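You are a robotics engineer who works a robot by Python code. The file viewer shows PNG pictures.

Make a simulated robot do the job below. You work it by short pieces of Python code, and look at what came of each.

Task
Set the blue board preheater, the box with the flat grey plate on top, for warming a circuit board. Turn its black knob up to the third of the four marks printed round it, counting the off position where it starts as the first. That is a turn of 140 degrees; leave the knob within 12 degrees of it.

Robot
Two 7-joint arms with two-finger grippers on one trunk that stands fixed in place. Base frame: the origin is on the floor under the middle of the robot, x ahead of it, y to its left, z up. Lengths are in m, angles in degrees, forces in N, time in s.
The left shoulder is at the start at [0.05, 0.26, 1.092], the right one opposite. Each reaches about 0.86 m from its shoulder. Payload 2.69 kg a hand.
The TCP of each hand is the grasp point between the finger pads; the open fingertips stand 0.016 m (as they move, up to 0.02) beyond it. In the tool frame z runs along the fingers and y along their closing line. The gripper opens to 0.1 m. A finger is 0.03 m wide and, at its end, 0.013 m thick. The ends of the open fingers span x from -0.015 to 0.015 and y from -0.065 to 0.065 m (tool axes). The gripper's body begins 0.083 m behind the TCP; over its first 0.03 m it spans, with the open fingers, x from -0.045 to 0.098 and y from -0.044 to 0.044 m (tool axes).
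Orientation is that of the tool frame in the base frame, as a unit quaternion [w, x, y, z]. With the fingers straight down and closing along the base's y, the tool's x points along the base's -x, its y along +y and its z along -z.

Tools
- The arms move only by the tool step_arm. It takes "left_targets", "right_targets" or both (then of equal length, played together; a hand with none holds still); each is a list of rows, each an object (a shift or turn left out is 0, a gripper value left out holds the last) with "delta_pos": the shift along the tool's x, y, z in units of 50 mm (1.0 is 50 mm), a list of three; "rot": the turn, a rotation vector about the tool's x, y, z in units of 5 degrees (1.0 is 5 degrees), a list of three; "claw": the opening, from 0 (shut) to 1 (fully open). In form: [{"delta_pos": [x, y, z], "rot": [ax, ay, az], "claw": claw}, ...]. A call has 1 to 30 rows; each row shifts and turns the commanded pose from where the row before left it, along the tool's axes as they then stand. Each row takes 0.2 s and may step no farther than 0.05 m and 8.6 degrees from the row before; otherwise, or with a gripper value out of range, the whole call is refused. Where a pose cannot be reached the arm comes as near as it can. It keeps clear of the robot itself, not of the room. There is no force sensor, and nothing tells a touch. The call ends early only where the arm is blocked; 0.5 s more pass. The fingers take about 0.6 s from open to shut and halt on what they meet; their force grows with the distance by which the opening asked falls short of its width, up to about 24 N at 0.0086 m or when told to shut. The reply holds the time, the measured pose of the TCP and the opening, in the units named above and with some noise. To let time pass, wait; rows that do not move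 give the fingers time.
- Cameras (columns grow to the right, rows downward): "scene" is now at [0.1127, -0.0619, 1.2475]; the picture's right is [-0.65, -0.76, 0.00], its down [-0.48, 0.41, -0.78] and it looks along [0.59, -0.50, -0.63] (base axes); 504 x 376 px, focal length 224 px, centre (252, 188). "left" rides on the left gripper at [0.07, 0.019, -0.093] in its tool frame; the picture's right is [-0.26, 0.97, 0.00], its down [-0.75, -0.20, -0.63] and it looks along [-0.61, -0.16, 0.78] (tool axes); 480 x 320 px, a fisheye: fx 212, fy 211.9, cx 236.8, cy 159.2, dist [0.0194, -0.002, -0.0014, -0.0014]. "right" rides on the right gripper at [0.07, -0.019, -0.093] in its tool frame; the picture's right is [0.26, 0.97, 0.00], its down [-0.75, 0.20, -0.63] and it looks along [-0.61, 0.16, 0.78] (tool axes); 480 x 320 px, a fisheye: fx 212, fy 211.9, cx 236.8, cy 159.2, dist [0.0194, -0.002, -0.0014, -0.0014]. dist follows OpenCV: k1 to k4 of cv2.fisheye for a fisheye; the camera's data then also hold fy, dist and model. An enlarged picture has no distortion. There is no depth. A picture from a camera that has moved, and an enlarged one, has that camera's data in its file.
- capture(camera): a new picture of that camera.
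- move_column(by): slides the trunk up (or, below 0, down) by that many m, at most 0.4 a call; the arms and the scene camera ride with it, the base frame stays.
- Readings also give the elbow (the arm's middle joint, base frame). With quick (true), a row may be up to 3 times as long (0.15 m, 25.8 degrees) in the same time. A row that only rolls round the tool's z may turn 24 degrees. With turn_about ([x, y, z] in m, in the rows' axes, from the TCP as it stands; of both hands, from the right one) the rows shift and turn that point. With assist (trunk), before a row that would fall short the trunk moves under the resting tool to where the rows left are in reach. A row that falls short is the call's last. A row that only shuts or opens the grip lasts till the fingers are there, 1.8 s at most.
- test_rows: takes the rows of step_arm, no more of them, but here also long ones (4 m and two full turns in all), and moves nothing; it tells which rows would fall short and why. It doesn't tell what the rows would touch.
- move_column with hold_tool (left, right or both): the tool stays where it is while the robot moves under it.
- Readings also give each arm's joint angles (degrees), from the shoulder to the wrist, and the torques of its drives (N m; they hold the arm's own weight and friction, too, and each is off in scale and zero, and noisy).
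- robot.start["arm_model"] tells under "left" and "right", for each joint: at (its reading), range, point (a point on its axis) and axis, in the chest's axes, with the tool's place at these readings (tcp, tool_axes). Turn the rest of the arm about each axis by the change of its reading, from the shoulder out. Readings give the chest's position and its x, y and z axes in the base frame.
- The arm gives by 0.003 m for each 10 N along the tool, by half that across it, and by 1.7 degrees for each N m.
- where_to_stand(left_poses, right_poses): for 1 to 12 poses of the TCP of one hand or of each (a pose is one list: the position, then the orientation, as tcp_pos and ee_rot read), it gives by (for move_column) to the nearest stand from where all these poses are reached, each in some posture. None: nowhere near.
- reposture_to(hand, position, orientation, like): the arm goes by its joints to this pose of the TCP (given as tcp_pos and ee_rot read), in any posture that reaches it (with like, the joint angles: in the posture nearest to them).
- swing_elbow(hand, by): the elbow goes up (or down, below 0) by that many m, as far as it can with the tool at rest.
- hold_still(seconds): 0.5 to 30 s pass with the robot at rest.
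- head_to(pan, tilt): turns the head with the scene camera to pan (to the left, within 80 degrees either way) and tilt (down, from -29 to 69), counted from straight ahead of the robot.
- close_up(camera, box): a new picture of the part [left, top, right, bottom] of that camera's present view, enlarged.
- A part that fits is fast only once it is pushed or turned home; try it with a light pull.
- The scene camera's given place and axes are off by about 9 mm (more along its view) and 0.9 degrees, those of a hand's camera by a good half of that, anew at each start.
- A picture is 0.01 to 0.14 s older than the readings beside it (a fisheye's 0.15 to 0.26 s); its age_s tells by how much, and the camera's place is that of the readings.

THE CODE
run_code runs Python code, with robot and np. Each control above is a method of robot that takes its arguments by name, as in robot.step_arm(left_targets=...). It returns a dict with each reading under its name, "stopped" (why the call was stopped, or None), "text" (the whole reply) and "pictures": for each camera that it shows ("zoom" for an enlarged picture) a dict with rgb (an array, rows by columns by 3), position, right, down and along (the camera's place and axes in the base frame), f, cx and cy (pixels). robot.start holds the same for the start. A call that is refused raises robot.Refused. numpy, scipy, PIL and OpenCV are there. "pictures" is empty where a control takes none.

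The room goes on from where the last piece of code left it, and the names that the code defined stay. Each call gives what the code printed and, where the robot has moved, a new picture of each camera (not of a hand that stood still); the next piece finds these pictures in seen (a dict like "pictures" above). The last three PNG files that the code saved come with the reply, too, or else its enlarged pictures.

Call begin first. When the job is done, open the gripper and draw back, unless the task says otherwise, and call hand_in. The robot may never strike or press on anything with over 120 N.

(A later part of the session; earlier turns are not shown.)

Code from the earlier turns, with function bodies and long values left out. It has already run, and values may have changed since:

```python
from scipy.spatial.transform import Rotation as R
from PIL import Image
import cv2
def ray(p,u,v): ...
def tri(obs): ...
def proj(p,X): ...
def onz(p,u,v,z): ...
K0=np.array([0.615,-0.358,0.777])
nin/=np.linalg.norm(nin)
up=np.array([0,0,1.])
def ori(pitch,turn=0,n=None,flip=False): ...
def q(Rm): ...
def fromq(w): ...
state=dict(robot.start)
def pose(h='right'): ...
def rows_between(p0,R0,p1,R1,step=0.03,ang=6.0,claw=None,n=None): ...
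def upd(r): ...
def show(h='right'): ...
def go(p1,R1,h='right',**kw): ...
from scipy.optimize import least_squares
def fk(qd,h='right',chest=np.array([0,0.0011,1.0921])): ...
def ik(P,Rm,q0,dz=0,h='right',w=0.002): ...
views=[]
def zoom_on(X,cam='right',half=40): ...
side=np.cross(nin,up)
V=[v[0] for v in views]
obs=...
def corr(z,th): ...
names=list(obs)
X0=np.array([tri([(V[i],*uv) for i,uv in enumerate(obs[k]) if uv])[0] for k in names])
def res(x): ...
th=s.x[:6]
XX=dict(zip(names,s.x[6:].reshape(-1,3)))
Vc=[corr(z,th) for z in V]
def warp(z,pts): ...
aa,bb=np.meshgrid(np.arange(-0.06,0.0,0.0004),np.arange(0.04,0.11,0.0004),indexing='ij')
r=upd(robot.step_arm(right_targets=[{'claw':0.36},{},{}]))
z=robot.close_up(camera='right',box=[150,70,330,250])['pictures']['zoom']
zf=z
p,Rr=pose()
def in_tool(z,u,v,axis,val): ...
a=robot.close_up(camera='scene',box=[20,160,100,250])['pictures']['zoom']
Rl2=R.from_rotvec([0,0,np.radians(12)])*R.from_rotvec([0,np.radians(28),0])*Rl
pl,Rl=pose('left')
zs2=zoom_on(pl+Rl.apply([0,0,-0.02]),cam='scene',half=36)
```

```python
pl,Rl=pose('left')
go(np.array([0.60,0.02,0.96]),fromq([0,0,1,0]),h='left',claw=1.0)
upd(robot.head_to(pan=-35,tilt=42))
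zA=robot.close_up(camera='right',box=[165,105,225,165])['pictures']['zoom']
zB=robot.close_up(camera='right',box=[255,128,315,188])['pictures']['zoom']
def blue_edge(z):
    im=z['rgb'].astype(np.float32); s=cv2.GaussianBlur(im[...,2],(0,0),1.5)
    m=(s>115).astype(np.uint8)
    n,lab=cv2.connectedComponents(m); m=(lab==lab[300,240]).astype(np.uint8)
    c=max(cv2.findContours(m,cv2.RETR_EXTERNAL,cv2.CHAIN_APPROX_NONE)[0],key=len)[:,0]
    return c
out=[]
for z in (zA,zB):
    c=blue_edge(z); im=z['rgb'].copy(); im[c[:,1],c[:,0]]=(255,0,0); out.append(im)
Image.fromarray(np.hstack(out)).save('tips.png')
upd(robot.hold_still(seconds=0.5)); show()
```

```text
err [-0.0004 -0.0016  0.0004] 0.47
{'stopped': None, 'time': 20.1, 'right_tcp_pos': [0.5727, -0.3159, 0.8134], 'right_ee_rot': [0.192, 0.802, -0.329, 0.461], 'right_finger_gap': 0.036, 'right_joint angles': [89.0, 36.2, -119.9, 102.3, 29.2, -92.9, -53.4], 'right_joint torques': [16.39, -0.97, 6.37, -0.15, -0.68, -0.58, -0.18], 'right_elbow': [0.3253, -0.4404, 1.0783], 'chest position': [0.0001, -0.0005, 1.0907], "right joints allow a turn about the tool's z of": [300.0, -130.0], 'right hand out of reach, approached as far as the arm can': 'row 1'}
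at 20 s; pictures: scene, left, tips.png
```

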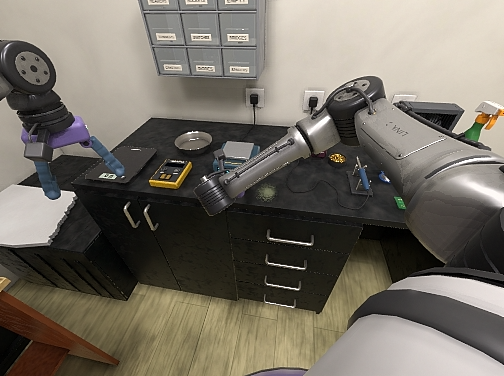

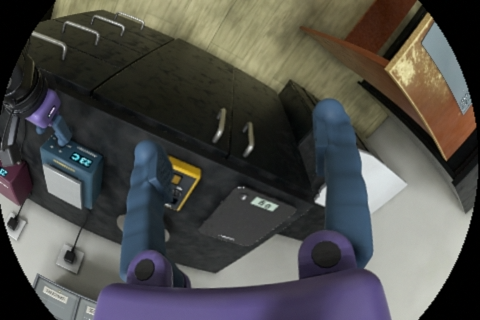

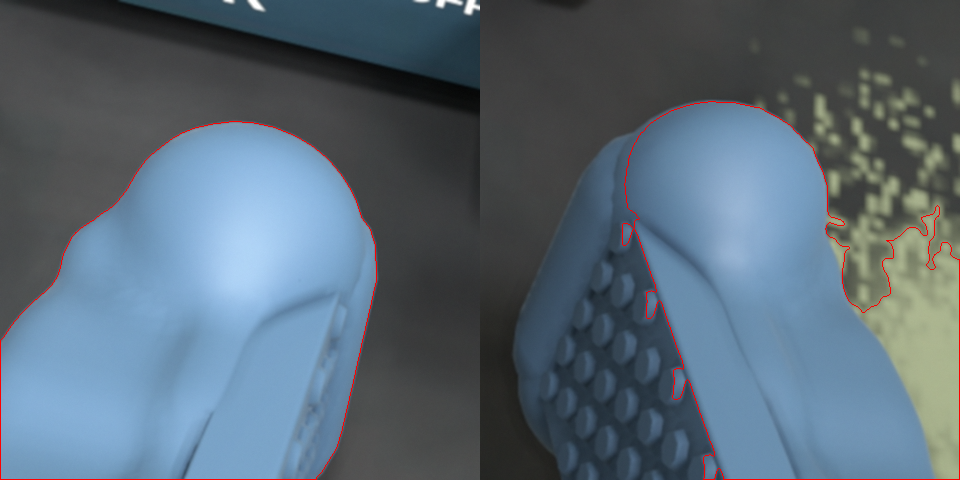

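```python
p,Rr=pose()
def cone(z,pts):
    D=np.array([ray(z,*uv)[1] for uv in pts]); a=np.linalg.lstsq(D,np.ones(len(D)),rcond=None)[0]
    n=np.linalg.norm(a); return a/n,np.arccos(1/n)
cA=blue_edge(zA); cB=blue_edge(zB)
pA=cA[(cA[:,1]<195)]; pB=cB[(cB[:,1]<185)&(cB[:,0]>225)&(cB[:,0]<350)]
pB=np.r_[pB[::8],[[160,127],[146,150],[139,175]]]
for f in (lambda z:z,lambda z:corr(z,th)):
    a,al=cone(f(zA),pA); b,be=cone(f(zB),pB); o=Rr.inv().apply(f(zA)['position']-p)
    for r_ in (0.008,0.0085,0.009,0.0095):
        print(r_,np.round(o+Rr.inv().apply(a)*r_/np.sin(al),4),np.round(o+Rr.inv().apply(b)*r_/np.sin(be),4))
FACE=K0+0.0065*nin+0.0071*side; FACE[2]=0.776
def gpose(turn,pitch=25,out=0.0145,tipz=0.009):
    Rg=ori(pitch,turn); return FACE-out*nin-Rg.apply([0,0,tipz]),Rg
def path(poses,**kw):
    p0,R0=pose(); rows=[]
    for p1,R1 in poses:
        rows+=rows_between(p0,R0,p1,R1,**kw); p0,R0=p1,R1
    return rows
print(robot.test_rows(right_targets=path([gpose(-24,out=0.045),gpose(-24),gpose(0),gpose(24),gpose(24,out=0.045)]))['text'])
```

```text
0.008 [ 0.0112 -0.0252 -0.0042] [0.0072 0.0272 0.003 ]
0.0085 [ 0.0075 -0.0256  0.0013] [0.0033 0.0301 0.009 ]
0.009 [ 0.0038 -0.026   0.0068] [-0.0007  0.033   0.0149]
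0.0095 [ 0.0001 -0.0264  0.0123] [-0.0046  0.0358  0.0209]
0.008 [ 0.0136 -0.0257 -0.0076] [ 0.0094  0.0267 -0.0005]
0.0085 [ 0.01   -0.0261 -0.0021] [0.0056 0.0296 0.0055]
0.009 [ 0.0064 -0.0265  0.0034] [0.0017 0.0324 0.0115]
0.0095 [ 0.0028 -0.0269  0.009 ] [-0.0022  0.0353  0.0175]
every row is in reach
at 20 s; pictures: scene
```

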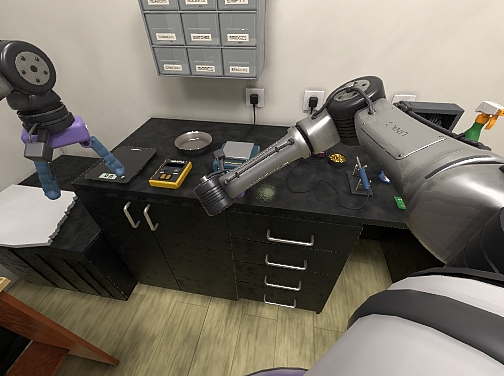

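```python
for i,t in enumerate((24,-24)):
    P,Rg=gpose(t,out=0.045); P=P+0.008*up
    go(P,Rg,step=0.02,ang=5); upd(robot.hold_still(seconds=0.5)); show()
    z=zoom_on(FACE+0.005*up,half=70); views.append((z,pose())); Image.fromarray(z['rgb']).save(f'v{4+i}.png')
    print({k:np.round(proj(corr(z,th),X),1).tolist() for k,X in XX.items()})
```

```text
err [-0.     -0.0005 -0.0002] 0.21
{'stopped': None, 'time': 22.0, 'right_tcp_pos': [0.576, -0.3322, 0.787], 'right_ee_rot': [0.038, 0.722, -0.415, 0.552], 'right_finger_gap': 0.036, 'right_joint angles': [81.4, 42.0, -119.9, 103.7, 8.6, -87.5, -29.7], 'right_joint torques': [15.52, -0.19, 6.28, 0.8, -0.73, -0.54, -0.16], 'right_elbow': [0.3015, -0.4667, 1.0407], 'chest position': [0.0001, -0.0005, 1.0907], "right joints allow a turn about the tool's z of": [280.0, -160.0], 'right hand out of reach, approached as far as the arm can': 'row 1'}
{'60': [177.4, 246.3], '90': [279.6, 239.9], '120': [319.3, 307.1], 'OFF': [166.7, 311.6], 'ptr_out': [195.2, 359.6], 'ptr_in': [225.0, 353.5], 'dispTR': [62.4, 234.7], 'dispBR': [93.3, 297.6], 'plFRt': [293.3, 9.2], 'plFL': [-143.3, 69.6]}
err [-0.0014 -0.0002  0.0011] 0.34
{'stopped': None, 'time': 24.9, 'right_tcp_pos': [0.5765, -0.3294, 0.7883], 'right_ee_rot': [0.358, 0.806, -0.212, 0.421], 'right_finger_gap': 0.036, 'right_joint angles': [87.0, 27.6, -126.1, 91.5, 32.8, -98.4, -69.2], 'right_joint torques': [17.03, -0.46, 5.7, -0.49, -0.63, -0.67, -0.11], 'right_elbow': [0.3462, -0.3988, 1.0611], 'chest position': [-0.0004, -0.0006, 1.0898], "right joints allow a turn about the tool's z of": [310.0, -110.0], 'right hand out of reach, approached as far as the arm can': 'row 1'}
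{'60': [225.7, 226.9], '90': [303.7, 281.5], '120': [268.1, 339.7], 'OFF': [143.7, 261.8], 'ptr_out': [177.7, 337.1], 'ptr_in': [207.0, 347.0], 'dispTR': [133.4, 132.9], 'dispBR': [85.8, 201.0], 'plFRt': [426.1, 125.4], 'plFL': [-6.4, -320.8]}
at 25 s; pictures: scene, right, v4.png, v5.png
```

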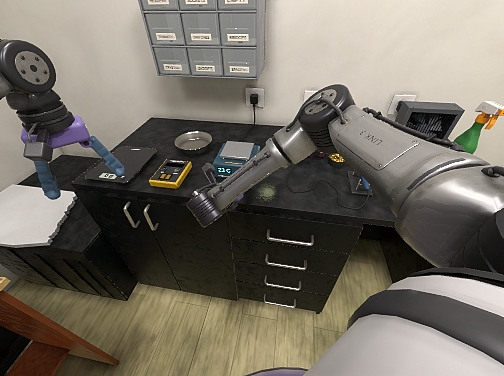

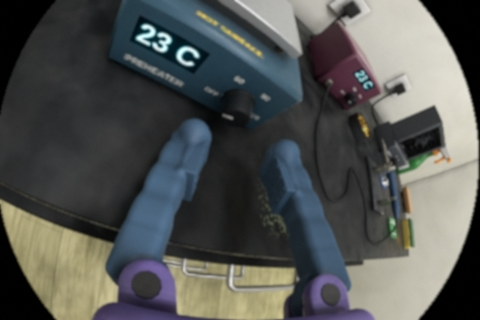

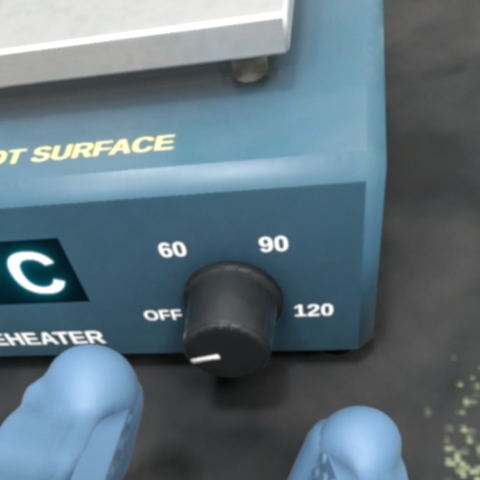

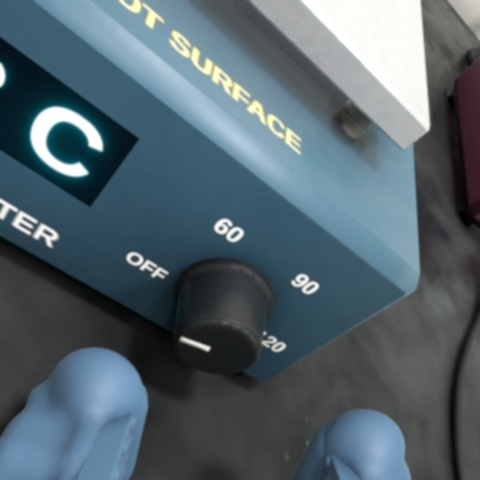

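```python
V=[v[0] for v in views]
new={'60':[(172,250),(229,230.5)],'90':[(273.5,244),(305,284.5)],'120':[(313.5,310.5),None],'OFF':[(162.5,315.5),(147,266)],
'ptr_out':[(190.5,361.5),(180,339.5)],'ptr_in':[(220,356.5),(210,349.5)],'dispTR':[(57,238),(139,139)],'dispBR':[(90,301),(90,206)],'plFRt':[(284,18),(427,131)],'plFL':[None,None]}
for k in obs: obs[k]=obs[k][:4]+new[k]
def res(x):
    th=x[:6]; X=x[6:6+3*len(names)].reshape(-1,3); dv=x[6+3*len(names):].reshape(-1,6); out=[]
    Vc=[corr(corr(z,th),dv[i]) for i,z in enumerate(V)]
    for j,k in enumerate(names):
        for i,uv in enumerate(obs[k]):
            if uv: out+=list((proj(Vc[i],X[j])-uv)/1.2)
    return np.r_[out,th[:3]/0.003,th[3:]/np.radians(0.35),(dv[:,:3]/0.0004).ravel(),(dv[:,3:]/np.radians(0.12)).ravel()]
s=least_squares(res,np.r_[np.zeros(6),X0.ravel(),np.zeros(6*len(V))],x_scale=0.01)
th=s.x[:6]; XX=dict(zip(names,s.x[6:6+3*len(names)].reshape(-1,3)))
print(th[:3],np.degrees(th[3:]),np.sqrt(np.mean(s.fun**2)))
C=np.linalg.inv(s.jac.T@s.jac); print(np.sqrt(np.diag(C))[:9])
for k,v in XX.items(): print(k,np.round([(v-K0)@nin,(v-K0)@side,v[2]],4))
p,Rr=views[3][1]
a,al=cone(corr(zA,th),pA); b,be=cone(corr(zB,th),pB); o=Rr.inv().apply(corr(zA,th)['position']-p)
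a=Rr.inv().apply(a); b=Rr.inv().apply(b)
for x_ in (0.002,0.004,0.006,0.008): print(np.round(o+a*(x_-o[0])/a[0],4),np.round(o+b*(x_-o[0])/b[0],4))
```

```text
[ 0.00060129 -0.00378685 -0.00571718] [0.45795736 0.06179871 0.2630738 ] 0.48906008974150855
[0.00110856 0.00173013 0.00143456 0.00359883 0.00371063 0.0049853
 0.00147007 0.00149051 0.0008704 ]
60 [ 0.0103 -0.0056  0.7957]
90 [0.0103 0.0186 0.7955]
120 [0.0101 0.0268 0.773 ]
OFF [ 0.0105 -0.014   0.7733]
ptr_out [-0.0081 -0.0029  0.7763]
ptr_in [-0.0076  0.0048  0.7777]
dispTR [ 0.0105 -0.0326  0.8014]
dispBR [ 0.0107 -0.0328  0.7797]
plFRt [0.0362 0.0226 0.8293]
plFL [ 0.0359 -0.0773  0.8305]
[ 0.002  -0.0279  0.0191] [0.002  0.0355 0.0206]
[ 0.004  -0.0277  0.0161] [0.004  0.034  0.0176]
[ 0.006  -0.0274  0.0131] [0.006  0.0326 0.0145]
[ 0.008  -0.0272  0.01  ] [0.008  0.0311 0.0114]
at 25 s; pictures: none, as the robot has not moved
```

```python
FACE=K0+0.0095*nin+0.005*side; FACE[2]=0.777
def gpose(turn,pitch=25,out=0.014,tipz=0.0105):
    Rg=ori(pitch,turn); return FACE-out*nin-Rg.apply([0,0,tipz]),Rg
def avgpose(n=3):
    ps=[];qs=[]
    for i in range(n):
        upd(robot.hold_still(seconds=0.5)); ps.append(pose()[0]); qs.append(pose()[1].as_quat())
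    Rm=R.from_quat(qs).mean(); state['right_tcp_pos']=np.mean(ps,0); state['right_ee_rot']=q(Rm)
    return pose()
def look(name,half=60):
    z=zoom_on(FACE-0.01*nin,half=half); Image.fromarray(z['rgb']).save(name); return z
avgpose()
go(*gpose(-24,out=0.022),step=0.008); avgpose(); print(pose()[0]-gpose(-24,out=0.022)[0]); show()
z=look('a.png')
z2=zoom_on(FACE-0.01*nin,cam='left',half=30); Image.fromarray(z2['rgb']).save('b.png')
```

```text
err [-0.0006  0.0006 -0.0003] 0.26
[-0.00071255  0.00071786  0.00011282]
{'stopped': None, 'time': 29.0, 'right_tcp_pos': array([ 0.59636667, -0.3441    ,  0.78116667]), 'right_ee_rot': [0.36215394814889956, 0.8053423432592933, -0.2090888816660773, 0.4201786138744139], 'right_finger_gap': 0.036, 'right_joint angles': [86.1, 27.4, -126.4, 86.2, 32.1, -94.3, -71.4], 'right_joint torques': [17.66, -0.72, 5.48, -0.84, -0.65, -0.66, -0.16], 'right_elbow': [0.3472, -0.398, 1.0586], 'chest position': [-0.0004, -0.0006, 1.0898], "right joints allow a turn about the tool's z of": [310.0, -110.0], 'right hand out of reach, approached as far as the arm can': 'row 1'}
at 29 s; pictures: scene, right, a.png, b.png
```

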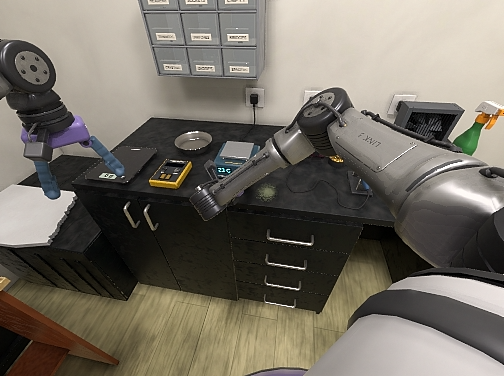

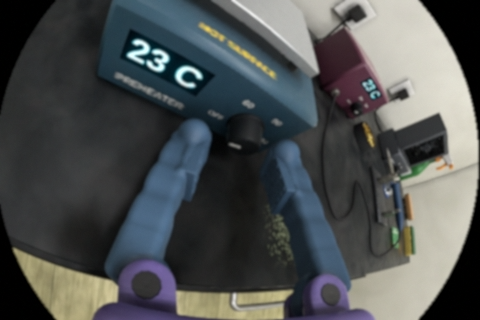

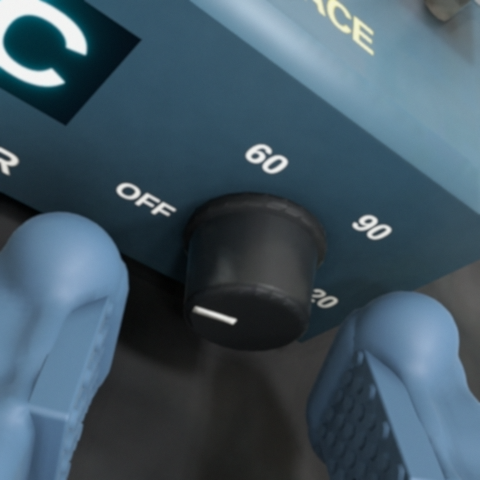

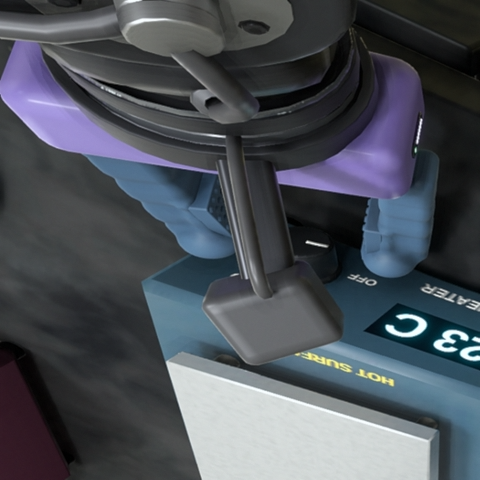

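```python
state.pop('right hand out of reach, approached as far as the arm can',None)
go(*gpose(-24),step=0.004)
upd(robot.step_arm(right_targets=[{'claw':0.28},{},{}]))
avgpose(); print(pose()[0]-gpose(-24)[0]); print(state['right_finger_gap'],state['right_joint torques'])
z=look('a.png')
z2=zoom_on(FACE-0.01*nin,cam='left',half=30); Image.fromarray(z2['rgb']).save('b.png')
```

```text
err [ 0.0031 -0.0012 -0.0001] 0.21
[ 0.00152406  0.00100124 -0.00105385]
0.0281 [18.21, -0.87, 5.53, -1.09, -0.88, -0.43, -0.18]
at 33 s; pictures: scene, right, a.png, b.png
```

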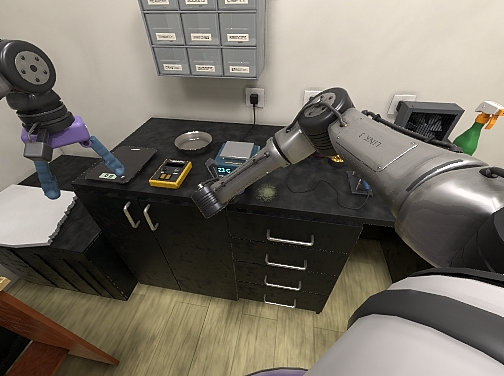

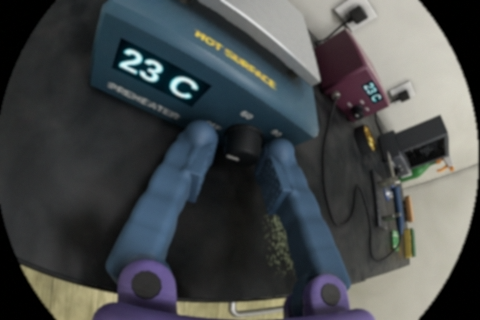

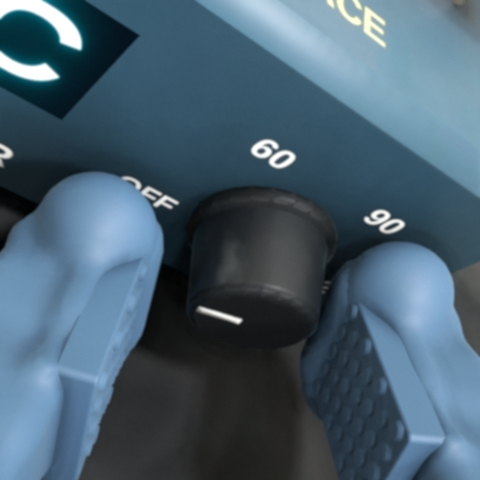

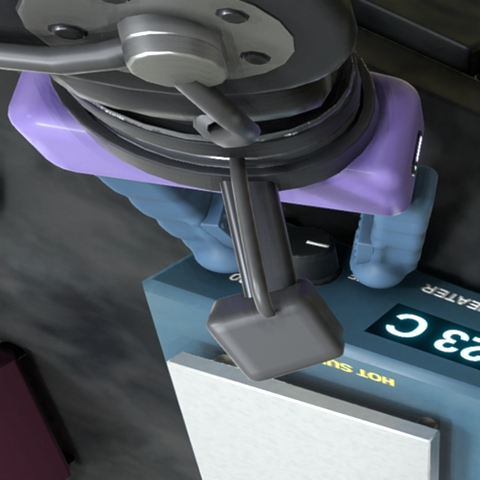

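```python
go(*gpose(-24)); avgpose(2); e=pose()[0]-gpose(-24)[0]; print(e@nin,e@side,e[2])
upd(robot.step_arm(right_targets=[{'claw':0.24},{'claw':0.20},{'claw':0.16},{'claw':0.12},{},{}]))
avgpose(2); e=pose()[0]-gpose(-24)[0]; print(e@nin,e@side,e[2]); print(state['right_finger_gap'],state['right_joint torques'])
z=look('a.png')
z2=zoom_on(FACE-0.01*nin,cam='left',half=30); Image.fromarray(z2['rgb']).save('b.png')
```

```text
err [-0.0004 -0.0017  0.    ] 0.09
0.000900079024510488 0.0016620025320479592 -0.00010385042996530203
0.0018965045820414082 0.000749787585722592 -0.0004538504299653745
0.0232 [18.06, -1.95, 6.06, -0.97, -0.92, -0.21, -0.12]
at 36 s; pictures: scene, right, a.png, b.png
```

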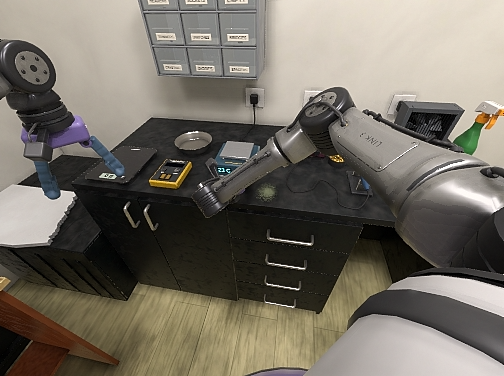

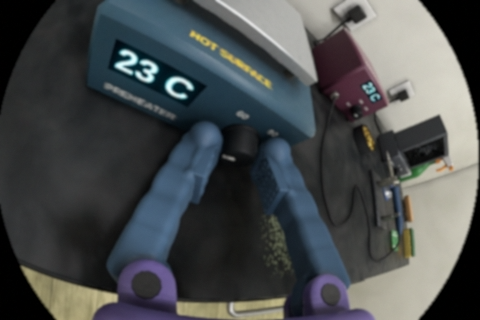

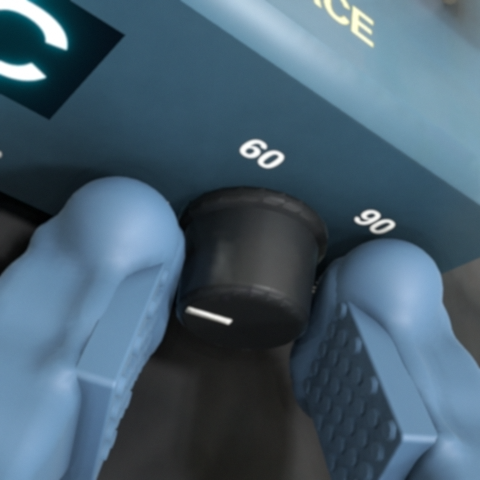

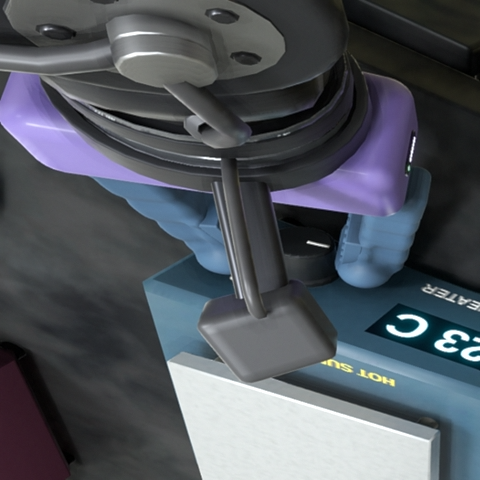

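```python
ax=np.array([np.sin(np.radians(25)),0,np.cos(np.radians(25))])
def turn(deg,per=3.0):
    n=int(np.ceil(abs(deg)/per))
    rows=[{'rot':[float(v) for v in ax*deg/n/5]} for i in range(n)]
    r=upd(robot.step_arm(right_targets=rows,turn_about=[0,0,0.0105])); 
    if r['stopped']: print('STOPPED',r['stopped'])
    return r
def report():
    p,Rr=avgpose(2); c=p+Rr.apply([0,0,0.0105])-FACE
    y=Rr.apply([0,1,0]); ang=np.degrees(np.arctan2(-y[2],y@side))
    print('tip out,side,up',np.round([-c@nin,c@side,c[2]],4),'hand angle',round(ang,1),'gap',state['right_finger_gap'],state['right_joint angles'],state['right_joint torques'])
turn(24); report()
z=look('a.png')
z2=zoom_on(FACE-0.01*nin,cam='left',half=30); Image.fromarray(z2['rgb']).save('b.png')
```

```text
tip out,side,up [ 0.0121 -0.0003 -0.0006] hand angle -0.5 gap 0.0232 [84.7, 35.7, -122.4, 92.8, 21.9, -87.6, -52.6] [19.08, 0.75, 6.69, -0.65, -1.25, -1.12, -0.16]
at 39 s; pictures: scene, right, a.png, b.png
```

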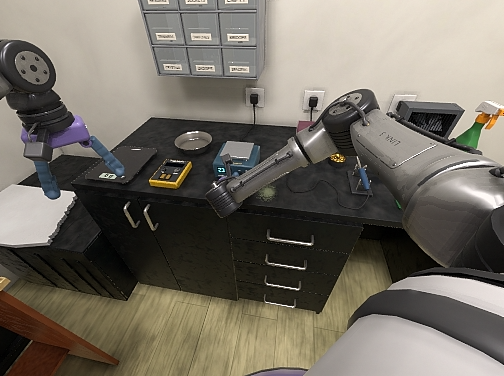

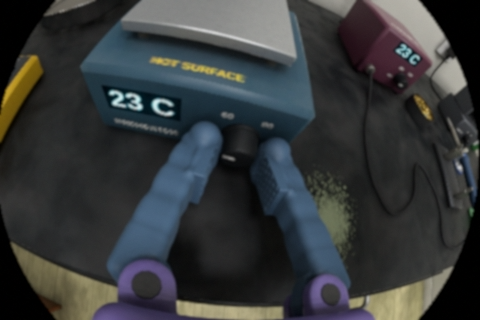

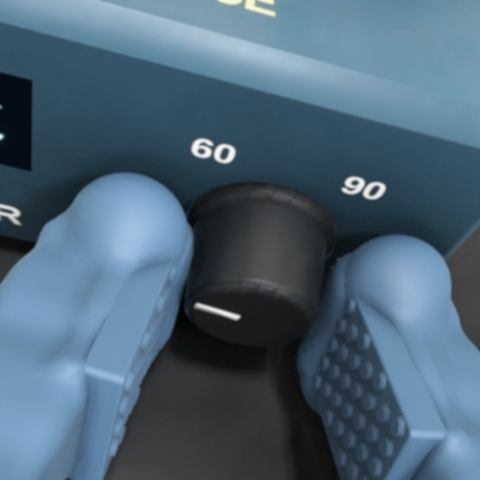

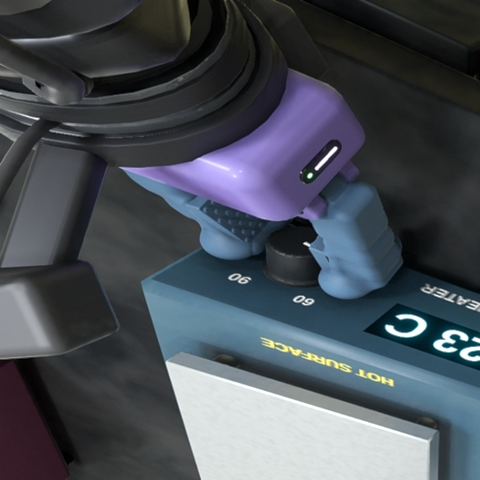

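```python
def pointer(z,debug=False):
    zc=corr(z,th); kc=K0-0.0079*nin+0.0064*side; kc[2]=0.7785
    g=np.arange(-0.013,0.013,0.0001); S,U=np.meshgrid(g,-g)
    pts=kc+S[...,None]*side+U[...,None]*up
    d=pts-zc['position']; a=d@zc['along']
    u=zc['cx']+zc['f']*(d@zc['right'])/a; v=zc['cy']+zc['f']*(d@zc['down'])/a
    im=cv2.remap(z['rgb'],u.astype(np.float32),v.astype(np.float32),cv2.INTER_LINEAR)
    m=((im.min(2)>130)&(im[...,2].astype(int)-im[...,0]<30)&(np.hypot(S,U)<0.012)).astype(np.uint8)
    n,lab,st,_=cv2.connectedComponentsWithStats(m)
    if n<2: return None,im
    m=lab==1+np.argmax(st[1:,4]); P=np.c_[S[m],U[m]]; c=P.mean(0)
    w,e=np.linalg.eigh(np.cov(P.T)); dd=e[:,1]*np.sign(e[:,1]@c)
    return (round(np.degrees(np.arctan2(*dd)),1),round(np.degrees(np.arctan2(*c)),1)),im
for zz in V[1:]: print('start',pointer(zz)[0])
print('now',pointer(z)[0])
turn(24); report(); z=look('a.png'); print(pointer(z)[0])
upd(robot.step_arm(right_targets=[{'claw':0.22},{'claw':0.28},{'claw':0.33},{}]))
p,Rr=pose(); 
upd(robot.step_arm(right_targets=[{'delta_pos':[float(v) for v in -ax*0.002/0.05]}]))
turn(-48,per=4); report()
z=look('b.png'); print(pointer(z)[0])
z2=zoom_on(FACE-0.01*nin,cam='left',half=30); Image.fromarray(z2['rgb']).save('c.png')
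```

```text
start (np.float64(-102.9), np.float64(-96.7))
start (np.float64(-103.1), np.float64(-105.2))
start (np.float64(-102.0), np.float64(-91.1))
start (np.float64(-102.2), np.float64(-102.4))
start (np.float64(-101.6), np.float64(-101.1))
now (np.float64(-78.4), np.float64(-89.4))
tip out,side,up [0.0128 0.0013 0.0005] hand angle 24.0 gap 0.0232 [81.6, 42.7, -120.0, 98.3, 8.3, -81.5, -30.5] [15.27, 0.33, 5.97, 0.8, -0.45, -0.59, -0.16]
(np.float64(-55.6), np.float64(-65.2))
tip out,side,up [0.0158 0.0018 0.0004] hand angle -24.2 gap 0.0331 [86.0, 27.9, -126.4, 85.8, 31.4, -93.8, -71.8] [17.66, -0.28, 5.39, -1.04, -0.66, -0.65, -0.14]
(np.float64(-56.5), np.float64(-4.1))
at 48 s; pictures: scene, right, a.png, b.png, c.png
```

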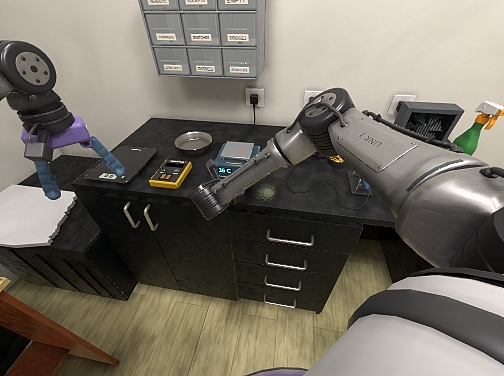

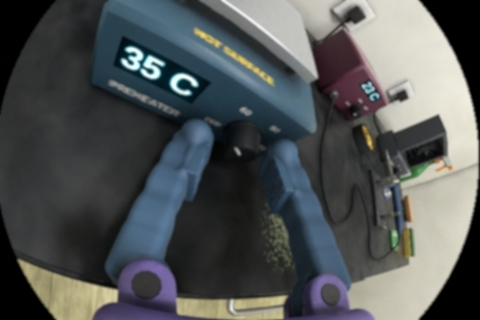

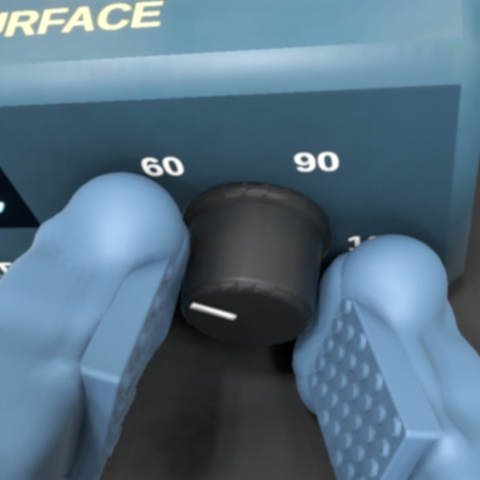

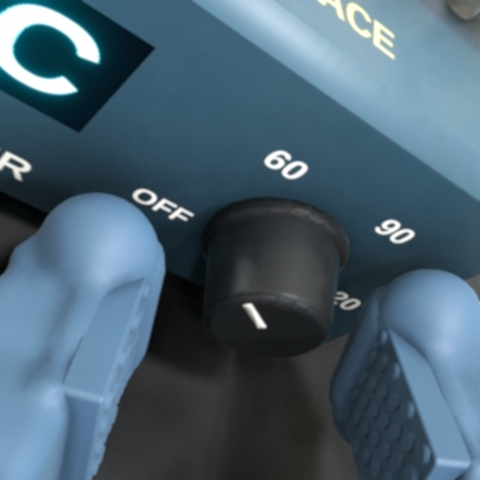

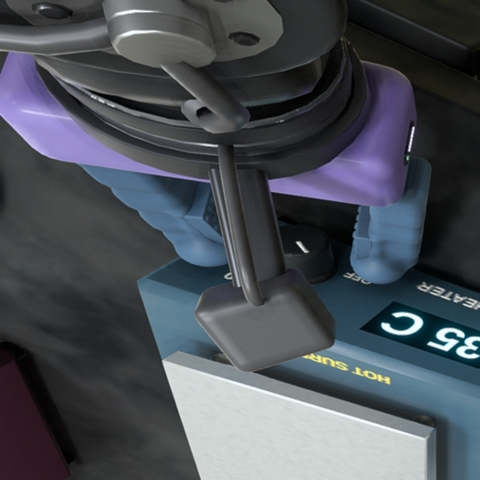

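```python
def shift_from(z,uv60,uv90):
    zc=corr(z,th); out=[]
    for k,uv in (('60',uv60),('90',uv90)):
        X=onz(zc,*uv,XX[k][2]); out.append([(X-XX[k])@nin,(X-XX[k])@side])
    return np.round(out,4)
print(shift_from(z,(286,165),(395,232)))
print(shift_from(zoom_on(FACE-0.01*nin,half=60),(286,165),(395,232)))
def nudge(v):
    p,Rr=pose(); upd(robot.step_arm(right_targets=[{'delta_pos':[float(x) for x in Rr.inv().apply(v)/0.05]}]))
nudge(0.002*nin+0.0015*side); report()
upd(robot.step_arm(right_targets=[{'claw':0.28},{'claw':0.24},{'claw':0.20},{'claw':0.16},{'claw':0.12},{},{}])); report()
z=look('a.png')
z2=zoom_on(FACE-0.01*nin,cam='left',half=30); Image.fromarray(z2['rgb']).save('c.png')
```

```text
[[0.0005 0.0046]
 [0.0008 0.0052]]
[[0.0005 0.0046]
 [0.0008 0.0052]]
tip out,side,up [ 0.0132  0.0031 -0.0002] hand angle -24.2 gap 0.0331 [86.0, 28.0, -126.5, 85.6, 31.3, -93.6, -71.9] [17.39, -0.94, 5.43, -0.98, -0.66, -0.65, -0.16]
tip out,side,up [ 0.0136  0.0034 -0.0003] hand angle -24.2 gap 0.0231 [86.0, 28.1, -126.5, 85.6, 31.3, -93.6, -71.9] [17.86, -0.69, 5.59, -0.86, -0.66, -0.62, -0.14]
at 52 s; pictures: scene, right, a.png, c.png
```

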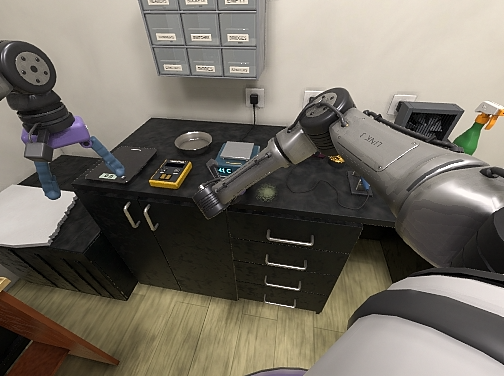

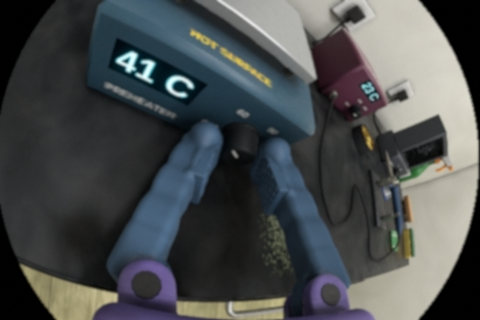

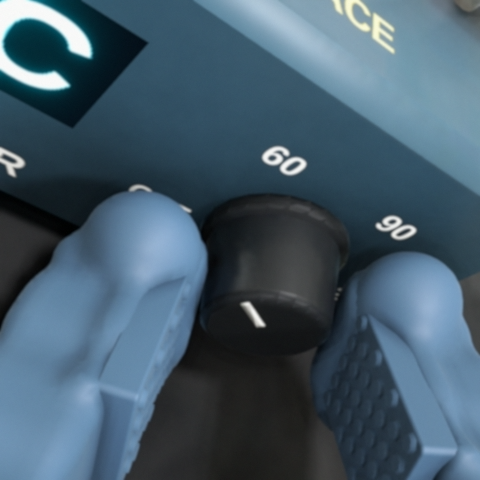

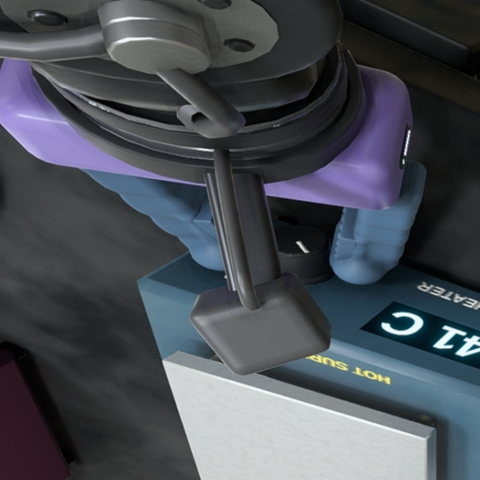

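```python
turn(47,per=2.5); report(); z=look('a.png'); print(pointer(z)[0])
upd(robot.step_arm(right_targets=[{'claw':0.22},{'claw':0.28},{'claw':0.33},{}]))
nudge(-0.002*nin)
turn(-47,per=4); report()
z=look('b.png'); print(pointer(z)[0])
z2=zoom_on(FACE-0.01*nin,cam='left',half=30); Image.fromarray(z2['rgb']).save('c.png')
```

```text
tip out,side,up [0.0121 0.0018 0.0003] hand angle 22.6 gap 0.0231 [81.1, 42.6, -119.8, 98.1, 8.5, -81.6, -31.9] [17.74, 0.61, 7.2, -0.19, -1.35, -1.05, -0.17]
(np.float64(-10.1), np.float64(21.9))
tip out,side,up [0.0138 0.0027 0.0005] hand angle -24.0 gap 0.033 [85.7, 28.5, -125.9, 85.9, 31.1, -93.4, -72.1] [17.36, -0.22, 5.4, -0.75, -0.64, -0.63, -0.15]
(np.float64(-11.5), np.float64(33.6))
at 63 s; pictures: scene, right, a.png, b.png, c.png
```

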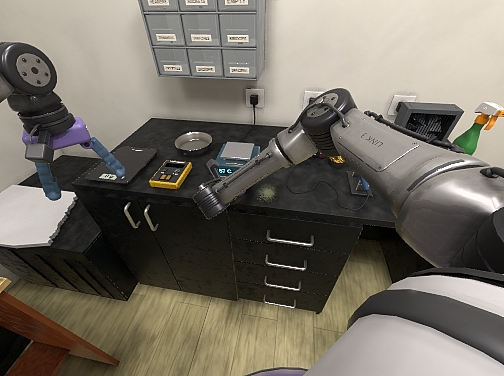

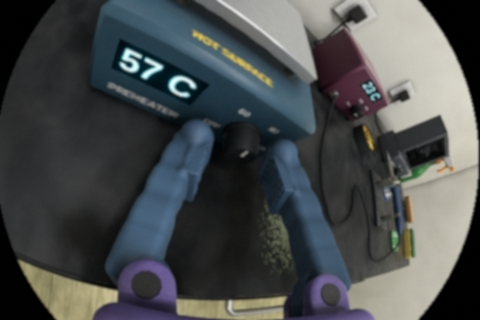

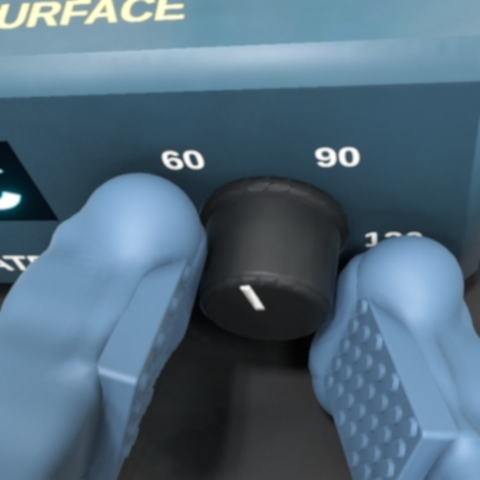

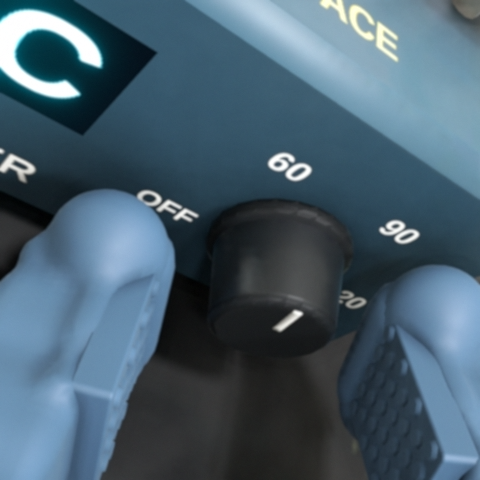

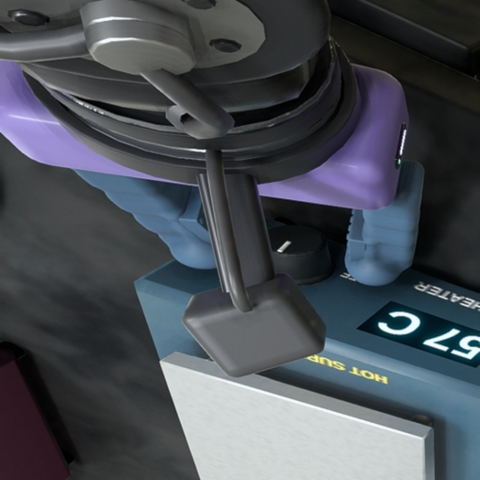

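```python
nudge(0.0015*nin+0.0005*side)
upd(robot.step_arm(right_targets=[{'claw':0.28},{'claw':0.24},{'claw':0.20},{'claw':0.16},{'claw':0.12},{},{}])); report()
z=look('a.png'); print(pointer(z)[0])
turn(47,per=2.5); report(); z=look('b.png'); print(pointer(z)[0])
```

```text
tip out,side,up [0.0116 0.0034 0.0016] hand angle -24.1 gap 0.0231 [85.6, 28.5, -125.9, 85.5, 31.1, -93.3, -72.3] [18.05, -1.76, 6.21, -0.65, -0.92, -0.21, -0.13]
(np.float64(-11.1), np.float64(32.8))
tip out,side,up [0.0119 0.0016 0.    ] hand angle 22.8 gap 0.0231 [81.9, 42.8, -120.0, 98.5, 9.0, -81.8, -31.7] [14.65, -0.96, 5.89, 1.62, -0.52, -0.37, -0.11]
(np.float64(37.4), np.float64(85.5))
at 72 s; pictures: scene, right, a.png, b.png
```

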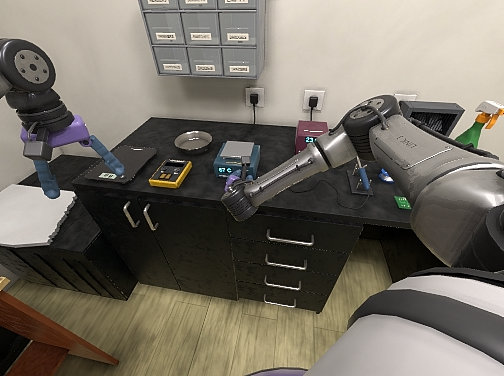

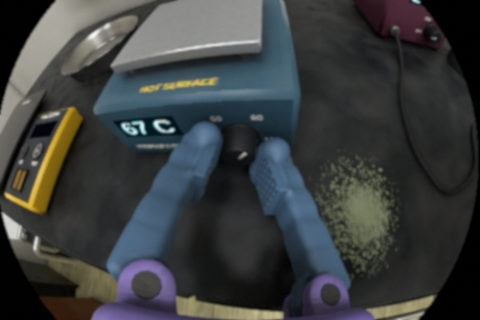

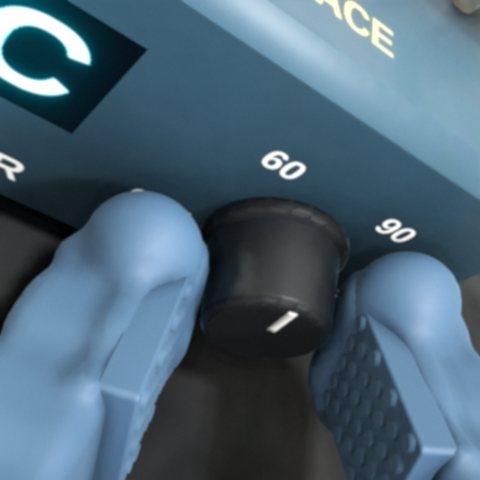

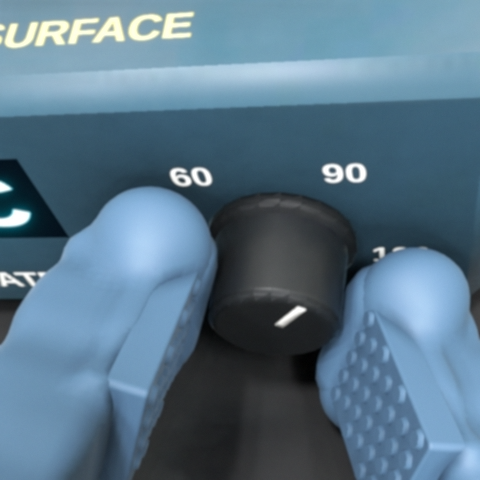

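```python
upd(robot.step_arm(right_targets=[{'claw':0.22},{'claw':0.28},{'claw':0.34},{}]))
p,Rr=pose(); go(p-0.035*nin+0.008*up,Rr,step=0.01)
go(K0-0.085*nin+0.055*up,ori(22),step=0.02,ang=5)
upd(robot.step_arm(right_targets=[{'claw':1.0},{},{}]))
upd(robot.hold_still(seconds=25)); show()
z=zoom_on(FACE-0.025*side+0.005*up,half=60); Image.fromarray(z['rgb']).save('a.png')
z=look('b.png',half=35); a,im=pointer(z); print(a)
z2=zoom_on(FACE-0.01*nin,cam='left',half=30); Image.fromarray(z2['rgb']).save('c.png')
```

```text
err [-0.0017  0.0016  0.0009] 0.15
err [ 0.0008 -0.0003  0.0006] 0.52
{'stopped': None, 'time': 102.4, 'right_tcp_pos': [0.5551, -0.2983, 0.8329], 'right_ee_rot': [0.212, 0.766, -0.312, 0.521], 'right_finger_gap': 0.0996, 'right_joint angles': [88.6, 33.6, -120.8, 106.5, 23.5, -103.1, -50.0], 'right_joint torques': [15.92, -0.76, 6.02, 0.19, -0.69, -0.61, -0.16], 'right_elbow': [0.3342, -0.4285, 1.0735], 'chest position': [-0.0005, -0.0008, 1.088], "right joints allow a turn about the tool's z of": [300.0, -140.0]}
(np.float64(35.2), np.float64(48.8))
at 102 s; pictures: scene, right, a.png, b.png, c.png
```

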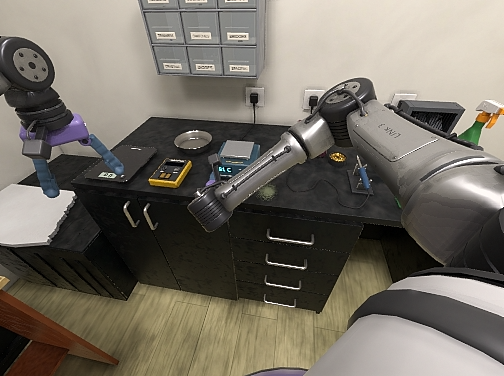

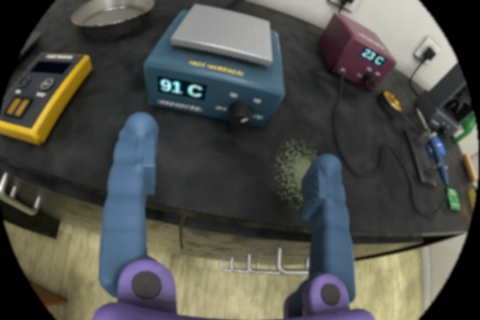

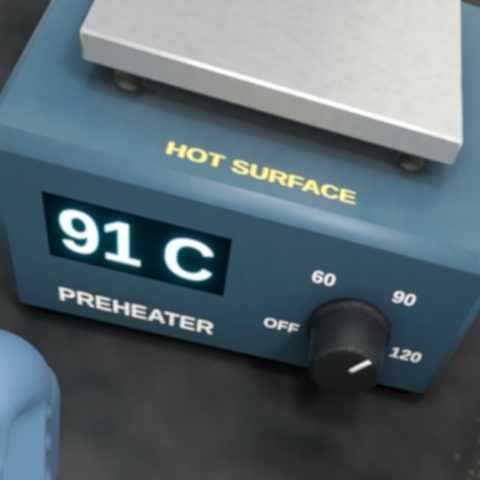

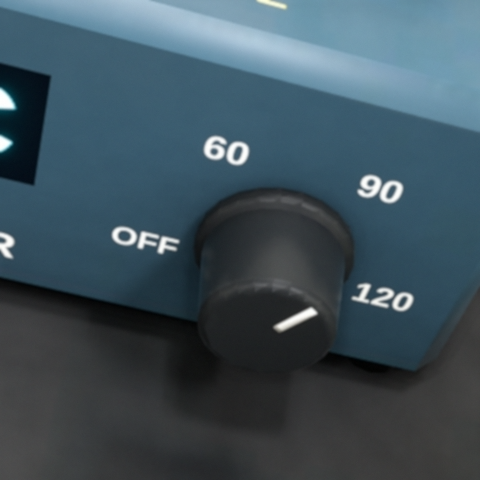

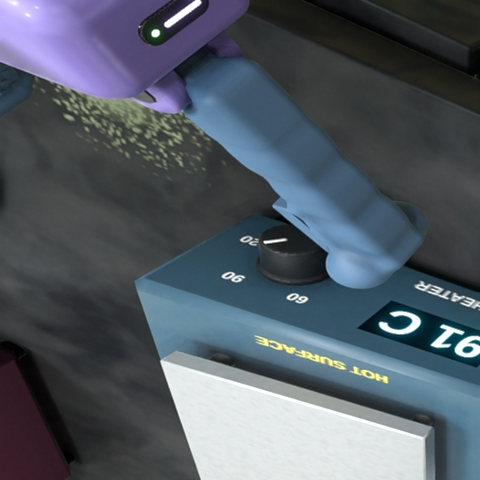

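```python
P1=np.array([0.50,-0.30,0.93]); R1=ori(42)
p0,R0=pose(); t=robot.test_rows(right_targets=rows_between(p0,R0,P1,R1))['text']; print(t)
if 'every row' in t: go(P1,R1)
upd(robot.hold_still(seconds=15)); show()
z=zoom_on(FACE-0.025*side+0.005*up,half=45); Image.fromarray(z['rgb']).save('a.png')
print(pointer(z)[0])
```

```text
every row is in reach
err [ 0.0005 -0.0004 -0.0014] 0.54
{'stopped': None, 'time': 118.7, 'right_tcp_pos': [0.5, -0.3006, 0.9286], 'right_ee_rot': [0.156, 0.845, -0.348, 0.374], 'right_finger_gap': 0.0996, 'right_joint angles': [98.9, 47.1, -105.8, 121.9, 48.6, -102.9, -62.2], 'right_joint torques': [14.24, -1.47, 6.68, -0.47, -0.66, -0.36, -0.15], 'right_elbow': [0.2905, -0.4885, 1.129], 'chest position': [0.001, 0.0004, 1.0966], "right joints allow a turn about the tool's z of": [240.0, -120.0]}
(np.float64(33.8), np.float64(48.6))
at 119 s; pictures: scene, right, a.png
```

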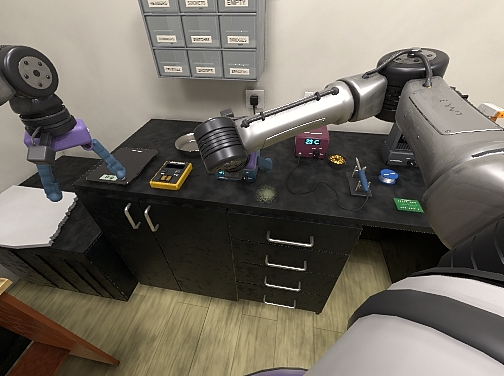

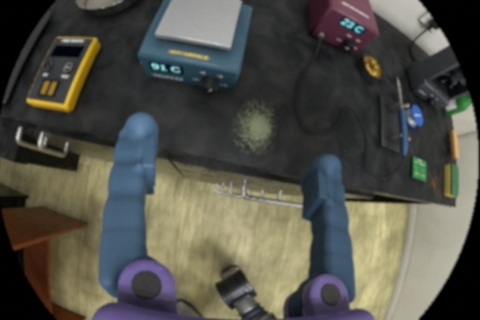

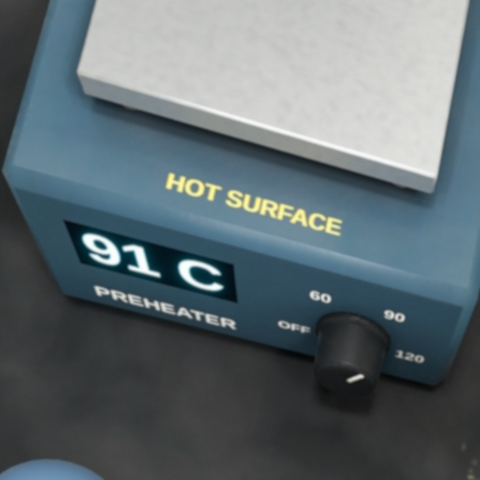

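Request:
hand_in()

```text
Handed in.
```

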